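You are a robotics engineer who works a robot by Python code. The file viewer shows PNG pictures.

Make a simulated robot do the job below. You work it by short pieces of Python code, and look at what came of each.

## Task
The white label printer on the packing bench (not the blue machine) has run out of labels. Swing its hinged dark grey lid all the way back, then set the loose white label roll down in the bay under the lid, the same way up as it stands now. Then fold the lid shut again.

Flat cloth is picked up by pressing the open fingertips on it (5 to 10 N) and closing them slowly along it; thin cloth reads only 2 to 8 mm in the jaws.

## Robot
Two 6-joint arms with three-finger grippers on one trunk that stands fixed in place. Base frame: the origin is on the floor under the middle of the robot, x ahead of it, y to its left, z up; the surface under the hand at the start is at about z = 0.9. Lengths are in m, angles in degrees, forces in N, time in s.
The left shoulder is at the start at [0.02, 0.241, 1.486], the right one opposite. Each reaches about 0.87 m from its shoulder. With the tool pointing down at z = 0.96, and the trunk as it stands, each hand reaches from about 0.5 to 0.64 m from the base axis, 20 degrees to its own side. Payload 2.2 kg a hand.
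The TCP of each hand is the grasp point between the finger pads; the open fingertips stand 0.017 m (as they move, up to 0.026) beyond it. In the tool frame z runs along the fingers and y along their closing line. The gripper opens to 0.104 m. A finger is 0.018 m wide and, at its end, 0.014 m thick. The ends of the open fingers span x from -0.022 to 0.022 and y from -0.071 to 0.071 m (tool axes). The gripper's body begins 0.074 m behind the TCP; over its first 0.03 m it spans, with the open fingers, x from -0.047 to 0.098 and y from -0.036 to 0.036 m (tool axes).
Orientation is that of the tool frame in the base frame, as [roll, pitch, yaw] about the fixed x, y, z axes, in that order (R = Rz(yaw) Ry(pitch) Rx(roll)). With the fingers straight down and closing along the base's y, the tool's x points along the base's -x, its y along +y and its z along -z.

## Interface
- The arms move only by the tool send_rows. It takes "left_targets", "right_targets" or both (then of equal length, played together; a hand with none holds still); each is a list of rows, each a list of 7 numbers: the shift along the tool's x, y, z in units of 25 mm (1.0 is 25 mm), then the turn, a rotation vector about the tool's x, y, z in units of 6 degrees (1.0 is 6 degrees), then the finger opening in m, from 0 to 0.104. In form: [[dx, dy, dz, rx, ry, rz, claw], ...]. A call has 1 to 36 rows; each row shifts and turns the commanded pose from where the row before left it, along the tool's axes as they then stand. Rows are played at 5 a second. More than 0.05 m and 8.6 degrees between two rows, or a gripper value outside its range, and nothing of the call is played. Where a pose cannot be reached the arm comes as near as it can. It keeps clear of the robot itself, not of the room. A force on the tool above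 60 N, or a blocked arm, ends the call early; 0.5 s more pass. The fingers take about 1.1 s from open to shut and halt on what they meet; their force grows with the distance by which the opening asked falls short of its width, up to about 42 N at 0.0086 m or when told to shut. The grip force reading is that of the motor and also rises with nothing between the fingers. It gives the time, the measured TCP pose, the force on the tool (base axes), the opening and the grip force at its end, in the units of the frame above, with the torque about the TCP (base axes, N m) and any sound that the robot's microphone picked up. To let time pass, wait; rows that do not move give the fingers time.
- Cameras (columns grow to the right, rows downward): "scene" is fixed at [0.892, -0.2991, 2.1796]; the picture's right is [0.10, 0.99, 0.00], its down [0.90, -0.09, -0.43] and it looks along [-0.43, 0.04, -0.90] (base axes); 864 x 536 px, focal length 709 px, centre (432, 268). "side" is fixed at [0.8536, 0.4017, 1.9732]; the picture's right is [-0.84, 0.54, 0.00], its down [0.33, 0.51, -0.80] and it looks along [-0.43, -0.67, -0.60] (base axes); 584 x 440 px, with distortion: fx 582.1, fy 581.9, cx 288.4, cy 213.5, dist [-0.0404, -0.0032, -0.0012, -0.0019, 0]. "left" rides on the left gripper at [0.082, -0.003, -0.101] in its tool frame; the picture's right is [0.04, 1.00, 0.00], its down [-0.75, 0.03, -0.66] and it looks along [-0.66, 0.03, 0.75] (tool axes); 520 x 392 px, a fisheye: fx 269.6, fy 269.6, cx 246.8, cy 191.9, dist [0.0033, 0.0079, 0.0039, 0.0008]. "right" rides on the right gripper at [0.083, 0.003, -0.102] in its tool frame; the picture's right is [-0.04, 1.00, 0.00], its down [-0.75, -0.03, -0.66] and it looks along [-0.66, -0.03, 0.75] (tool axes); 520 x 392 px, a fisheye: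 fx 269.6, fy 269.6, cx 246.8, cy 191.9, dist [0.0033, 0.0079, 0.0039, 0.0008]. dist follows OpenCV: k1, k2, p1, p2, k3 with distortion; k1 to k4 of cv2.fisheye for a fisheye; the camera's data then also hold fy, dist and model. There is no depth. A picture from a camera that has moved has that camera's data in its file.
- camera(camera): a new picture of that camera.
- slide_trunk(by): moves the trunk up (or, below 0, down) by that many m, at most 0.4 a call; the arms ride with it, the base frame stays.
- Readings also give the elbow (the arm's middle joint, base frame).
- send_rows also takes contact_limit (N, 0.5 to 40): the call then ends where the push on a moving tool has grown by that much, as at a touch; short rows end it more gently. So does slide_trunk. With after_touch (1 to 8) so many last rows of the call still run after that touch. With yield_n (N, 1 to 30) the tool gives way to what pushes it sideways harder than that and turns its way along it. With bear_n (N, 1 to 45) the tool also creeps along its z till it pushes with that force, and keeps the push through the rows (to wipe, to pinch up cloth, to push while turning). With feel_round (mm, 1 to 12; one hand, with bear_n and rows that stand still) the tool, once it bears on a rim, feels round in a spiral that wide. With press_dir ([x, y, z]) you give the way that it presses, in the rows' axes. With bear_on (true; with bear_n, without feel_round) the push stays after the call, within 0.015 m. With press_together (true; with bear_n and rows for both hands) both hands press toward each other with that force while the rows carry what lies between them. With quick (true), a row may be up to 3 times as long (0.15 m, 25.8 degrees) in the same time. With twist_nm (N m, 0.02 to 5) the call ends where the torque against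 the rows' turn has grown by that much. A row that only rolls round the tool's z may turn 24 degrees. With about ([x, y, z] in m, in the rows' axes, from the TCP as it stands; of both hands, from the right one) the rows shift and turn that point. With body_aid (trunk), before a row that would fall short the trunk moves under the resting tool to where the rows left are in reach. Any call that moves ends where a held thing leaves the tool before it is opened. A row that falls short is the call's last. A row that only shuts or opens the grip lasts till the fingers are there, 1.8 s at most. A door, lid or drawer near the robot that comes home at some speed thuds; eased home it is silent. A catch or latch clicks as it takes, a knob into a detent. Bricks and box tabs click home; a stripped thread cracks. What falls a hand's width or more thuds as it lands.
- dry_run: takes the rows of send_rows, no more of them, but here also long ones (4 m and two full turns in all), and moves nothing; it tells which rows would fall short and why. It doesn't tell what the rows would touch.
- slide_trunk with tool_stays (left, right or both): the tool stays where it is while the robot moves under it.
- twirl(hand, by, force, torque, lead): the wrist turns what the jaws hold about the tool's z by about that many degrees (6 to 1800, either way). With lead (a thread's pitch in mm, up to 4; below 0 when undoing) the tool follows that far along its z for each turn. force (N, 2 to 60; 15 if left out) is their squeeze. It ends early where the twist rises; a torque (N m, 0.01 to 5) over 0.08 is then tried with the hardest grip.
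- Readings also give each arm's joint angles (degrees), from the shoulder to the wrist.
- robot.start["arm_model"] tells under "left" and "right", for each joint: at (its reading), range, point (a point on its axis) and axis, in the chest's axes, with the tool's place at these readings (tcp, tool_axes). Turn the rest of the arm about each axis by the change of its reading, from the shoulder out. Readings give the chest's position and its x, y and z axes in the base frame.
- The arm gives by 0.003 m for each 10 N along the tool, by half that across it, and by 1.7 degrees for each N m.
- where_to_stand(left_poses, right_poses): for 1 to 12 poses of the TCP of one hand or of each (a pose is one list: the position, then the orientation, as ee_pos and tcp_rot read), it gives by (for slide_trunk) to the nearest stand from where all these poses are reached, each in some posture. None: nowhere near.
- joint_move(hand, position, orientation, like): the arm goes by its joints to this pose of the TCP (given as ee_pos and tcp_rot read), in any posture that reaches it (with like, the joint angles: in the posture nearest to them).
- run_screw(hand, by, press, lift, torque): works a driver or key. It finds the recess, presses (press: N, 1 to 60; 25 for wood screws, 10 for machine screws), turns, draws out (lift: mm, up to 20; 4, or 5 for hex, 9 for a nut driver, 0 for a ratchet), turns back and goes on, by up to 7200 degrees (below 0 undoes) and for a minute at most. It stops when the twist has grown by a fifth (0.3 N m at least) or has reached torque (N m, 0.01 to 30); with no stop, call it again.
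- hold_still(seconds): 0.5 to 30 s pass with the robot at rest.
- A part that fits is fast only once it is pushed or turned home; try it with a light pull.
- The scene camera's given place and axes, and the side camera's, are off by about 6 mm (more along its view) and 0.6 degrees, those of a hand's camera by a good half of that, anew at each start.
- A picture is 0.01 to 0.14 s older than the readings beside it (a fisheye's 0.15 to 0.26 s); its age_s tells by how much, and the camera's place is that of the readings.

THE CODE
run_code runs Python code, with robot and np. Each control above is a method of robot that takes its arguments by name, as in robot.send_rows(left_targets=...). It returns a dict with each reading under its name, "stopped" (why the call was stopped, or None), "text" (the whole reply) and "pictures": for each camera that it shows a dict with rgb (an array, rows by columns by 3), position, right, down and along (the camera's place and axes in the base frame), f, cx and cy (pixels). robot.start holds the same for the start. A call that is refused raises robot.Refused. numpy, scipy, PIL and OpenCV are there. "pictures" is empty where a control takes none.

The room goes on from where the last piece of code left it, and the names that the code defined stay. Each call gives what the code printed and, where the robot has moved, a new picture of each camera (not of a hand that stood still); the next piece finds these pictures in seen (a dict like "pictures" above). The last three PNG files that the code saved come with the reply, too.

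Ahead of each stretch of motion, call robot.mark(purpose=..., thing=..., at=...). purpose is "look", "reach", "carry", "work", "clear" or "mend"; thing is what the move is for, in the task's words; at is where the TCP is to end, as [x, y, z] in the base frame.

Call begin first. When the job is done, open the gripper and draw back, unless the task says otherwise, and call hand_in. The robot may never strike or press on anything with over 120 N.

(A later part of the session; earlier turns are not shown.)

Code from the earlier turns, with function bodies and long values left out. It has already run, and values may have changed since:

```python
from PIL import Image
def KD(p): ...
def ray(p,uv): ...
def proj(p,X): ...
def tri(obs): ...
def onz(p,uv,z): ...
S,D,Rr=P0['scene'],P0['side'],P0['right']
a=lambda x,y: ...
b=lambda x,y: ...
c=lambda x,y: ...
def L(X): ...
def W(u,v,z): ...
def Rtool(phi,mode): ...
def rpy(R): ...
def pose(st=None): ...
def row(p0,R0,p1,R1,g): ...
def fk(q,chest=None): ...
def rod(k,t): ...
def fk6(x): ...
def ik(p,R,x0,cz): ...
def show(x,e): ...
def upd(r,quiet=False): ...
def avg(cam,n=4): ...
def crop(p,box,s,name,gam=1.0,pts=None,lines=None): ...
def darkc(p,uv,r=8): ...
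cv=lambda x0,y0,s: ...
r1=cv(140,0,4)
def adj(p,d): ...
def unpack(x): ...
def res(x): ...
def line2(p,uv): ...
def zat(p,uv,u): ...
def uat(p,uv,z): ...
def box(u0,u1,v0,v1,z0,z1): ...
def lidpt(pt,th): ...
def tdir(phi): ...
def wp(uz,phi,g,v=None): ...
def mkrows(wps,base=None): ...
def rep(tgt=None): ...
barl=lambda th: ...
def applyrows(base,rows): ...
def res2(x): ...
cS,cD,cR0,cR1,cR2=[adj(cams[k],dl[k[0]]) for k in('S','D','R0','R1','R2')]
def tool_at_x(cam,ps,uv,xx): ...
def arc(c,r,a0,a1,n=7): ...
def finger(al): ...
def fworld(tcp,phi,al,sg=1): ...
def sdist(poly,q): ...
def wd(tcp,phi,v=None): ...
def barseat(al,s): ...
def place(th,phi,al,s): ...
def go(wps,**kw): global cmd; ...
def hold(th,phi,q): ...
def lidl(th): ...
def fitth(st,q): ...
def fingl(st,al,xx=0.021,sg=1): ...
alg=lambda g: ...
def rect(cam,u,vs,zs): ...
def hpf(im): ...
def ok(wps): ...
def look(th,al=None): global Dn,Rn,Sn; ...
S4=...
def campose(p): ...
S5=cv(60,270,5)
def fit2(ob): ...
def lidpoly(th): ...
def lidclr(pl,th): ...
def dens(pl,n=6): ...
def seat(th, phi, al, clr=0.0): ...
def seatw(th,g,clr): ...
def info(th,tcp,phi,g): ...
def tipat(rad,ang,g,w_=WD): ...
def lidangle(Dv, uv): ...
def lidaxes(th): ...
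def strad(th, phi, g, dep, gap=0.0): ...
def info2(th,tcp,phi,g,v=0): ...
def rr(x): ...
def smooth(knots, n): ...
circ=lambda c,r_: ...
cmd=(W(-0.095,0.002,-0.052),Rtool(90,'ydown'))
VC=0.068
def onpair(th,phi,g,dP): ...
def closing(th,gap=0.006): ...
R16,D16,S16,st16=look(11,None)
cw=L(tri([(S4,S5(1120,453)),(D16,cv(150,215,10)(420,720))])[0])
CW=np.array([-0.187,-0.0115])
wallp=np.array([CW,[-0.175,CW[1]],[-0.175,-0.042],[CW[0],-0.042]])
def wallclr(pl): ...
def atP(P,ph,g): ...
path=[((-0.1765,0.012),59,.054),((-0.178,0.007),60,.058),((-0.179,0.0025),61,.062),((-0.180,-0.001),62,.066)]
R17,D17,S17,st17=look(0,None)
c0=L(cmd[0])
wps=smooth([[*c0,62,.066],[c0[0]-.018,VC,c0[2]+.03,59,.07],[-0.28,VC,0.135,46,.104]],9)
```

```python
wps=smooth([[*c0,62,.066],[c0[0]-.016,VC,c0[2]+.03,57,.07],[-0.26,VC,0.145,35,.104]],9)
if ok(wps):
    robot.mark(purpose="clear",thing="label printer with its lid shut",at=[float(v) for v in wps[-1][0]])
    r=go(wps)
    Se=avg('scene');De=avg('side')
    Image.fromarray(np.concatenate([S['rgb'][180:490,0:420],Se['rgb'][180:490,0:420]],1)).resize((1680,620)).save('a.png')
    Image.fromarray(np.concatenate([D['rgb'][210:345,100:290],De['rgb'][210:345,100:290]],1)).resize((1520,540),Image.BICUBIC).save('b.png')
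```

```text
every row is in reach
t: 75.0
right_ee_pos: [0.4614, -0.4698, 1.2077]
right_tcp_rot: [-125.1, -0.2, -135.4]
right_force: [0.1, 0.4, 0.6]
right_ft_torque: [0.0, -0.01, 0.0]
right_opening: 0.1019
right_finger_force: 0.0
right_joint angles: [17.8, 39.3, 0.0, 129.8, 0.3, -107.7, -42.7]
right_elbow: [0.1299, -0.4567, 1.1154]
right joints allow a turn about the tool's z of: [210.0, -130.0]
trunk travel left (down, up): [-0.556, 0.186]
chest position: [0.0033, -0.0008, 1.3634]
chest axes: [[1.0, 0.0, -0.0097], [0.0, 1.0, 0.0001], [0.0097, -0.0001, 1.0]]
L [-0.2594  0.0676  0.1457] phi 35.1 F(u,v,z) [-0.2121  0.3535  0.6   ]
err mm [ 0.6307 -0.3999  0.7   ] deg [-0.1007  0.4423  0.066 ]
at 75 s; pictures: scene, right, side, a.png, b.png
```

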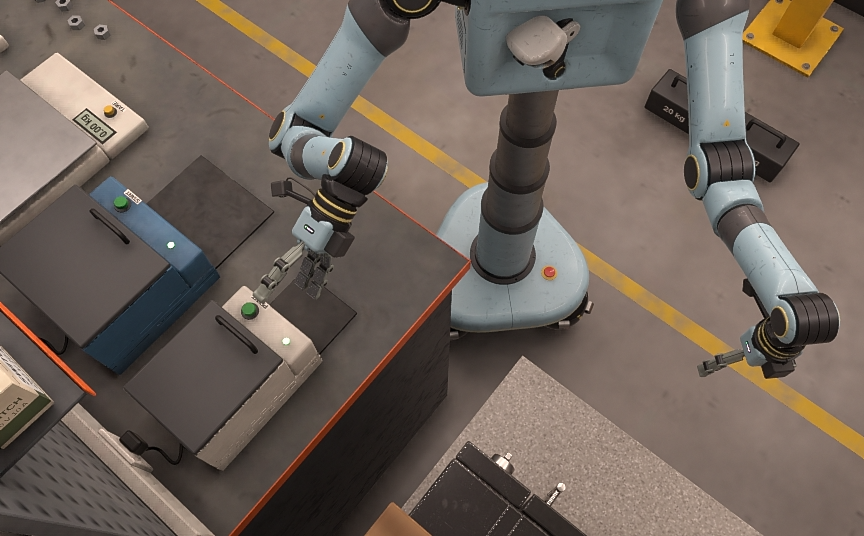

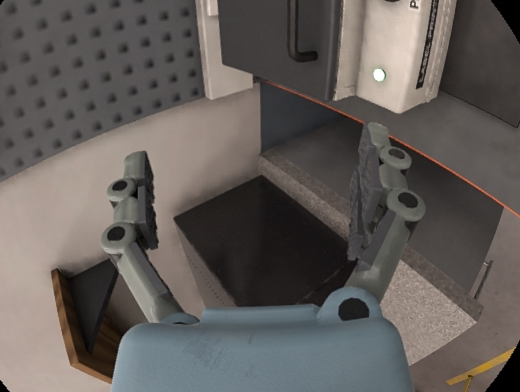

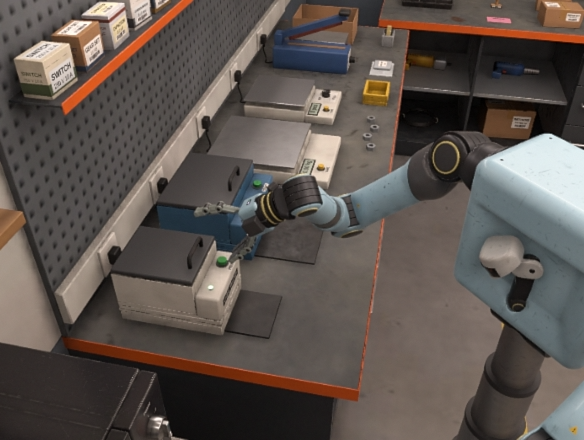

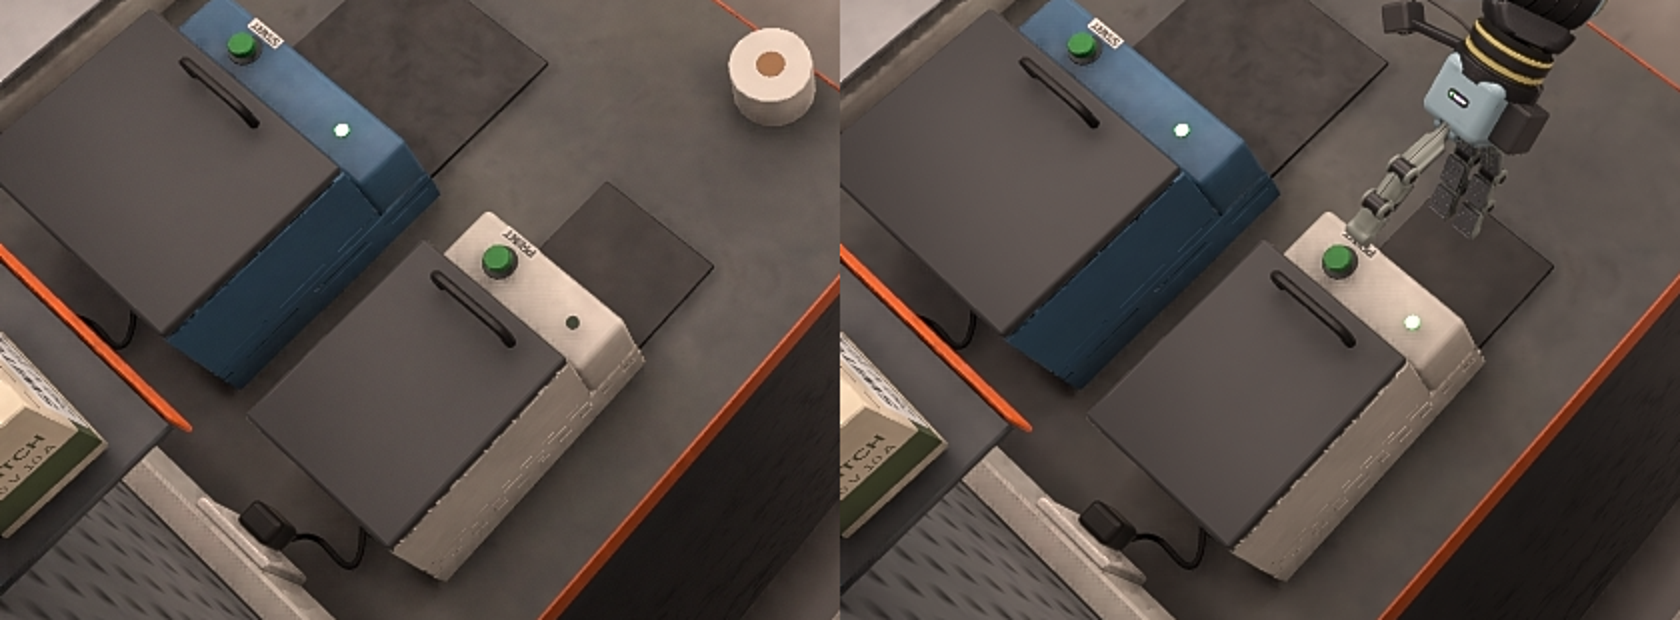

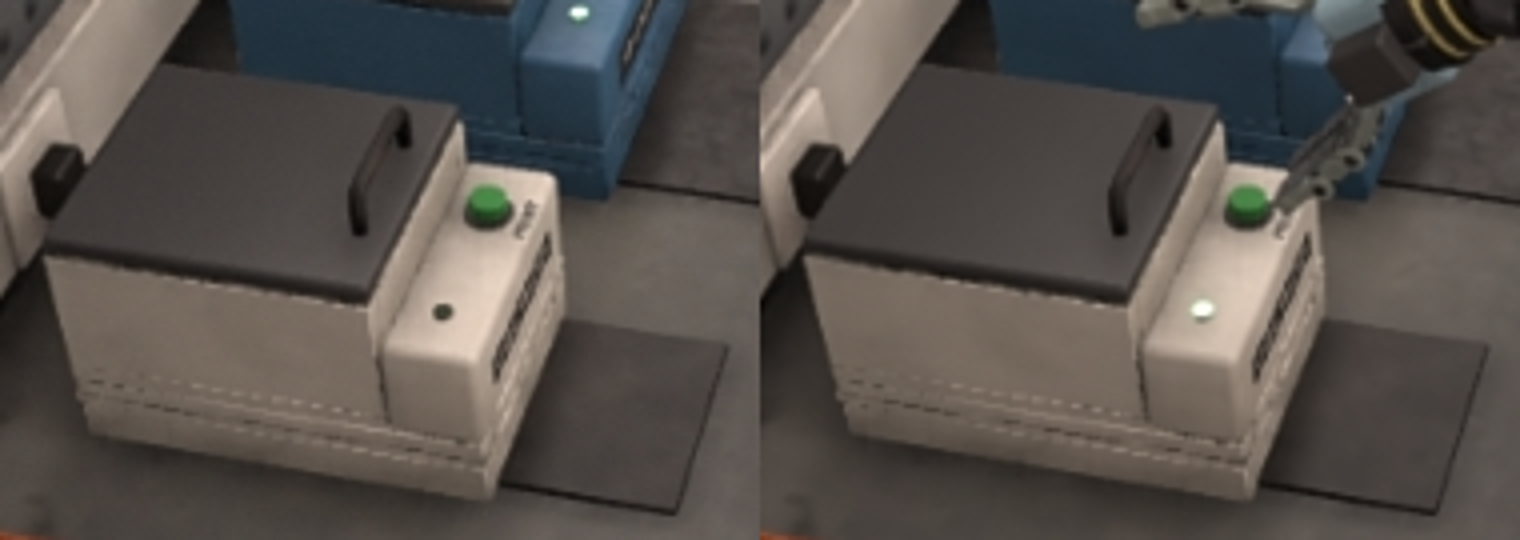

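Request:
hand_in()

```text
Handed in.
```

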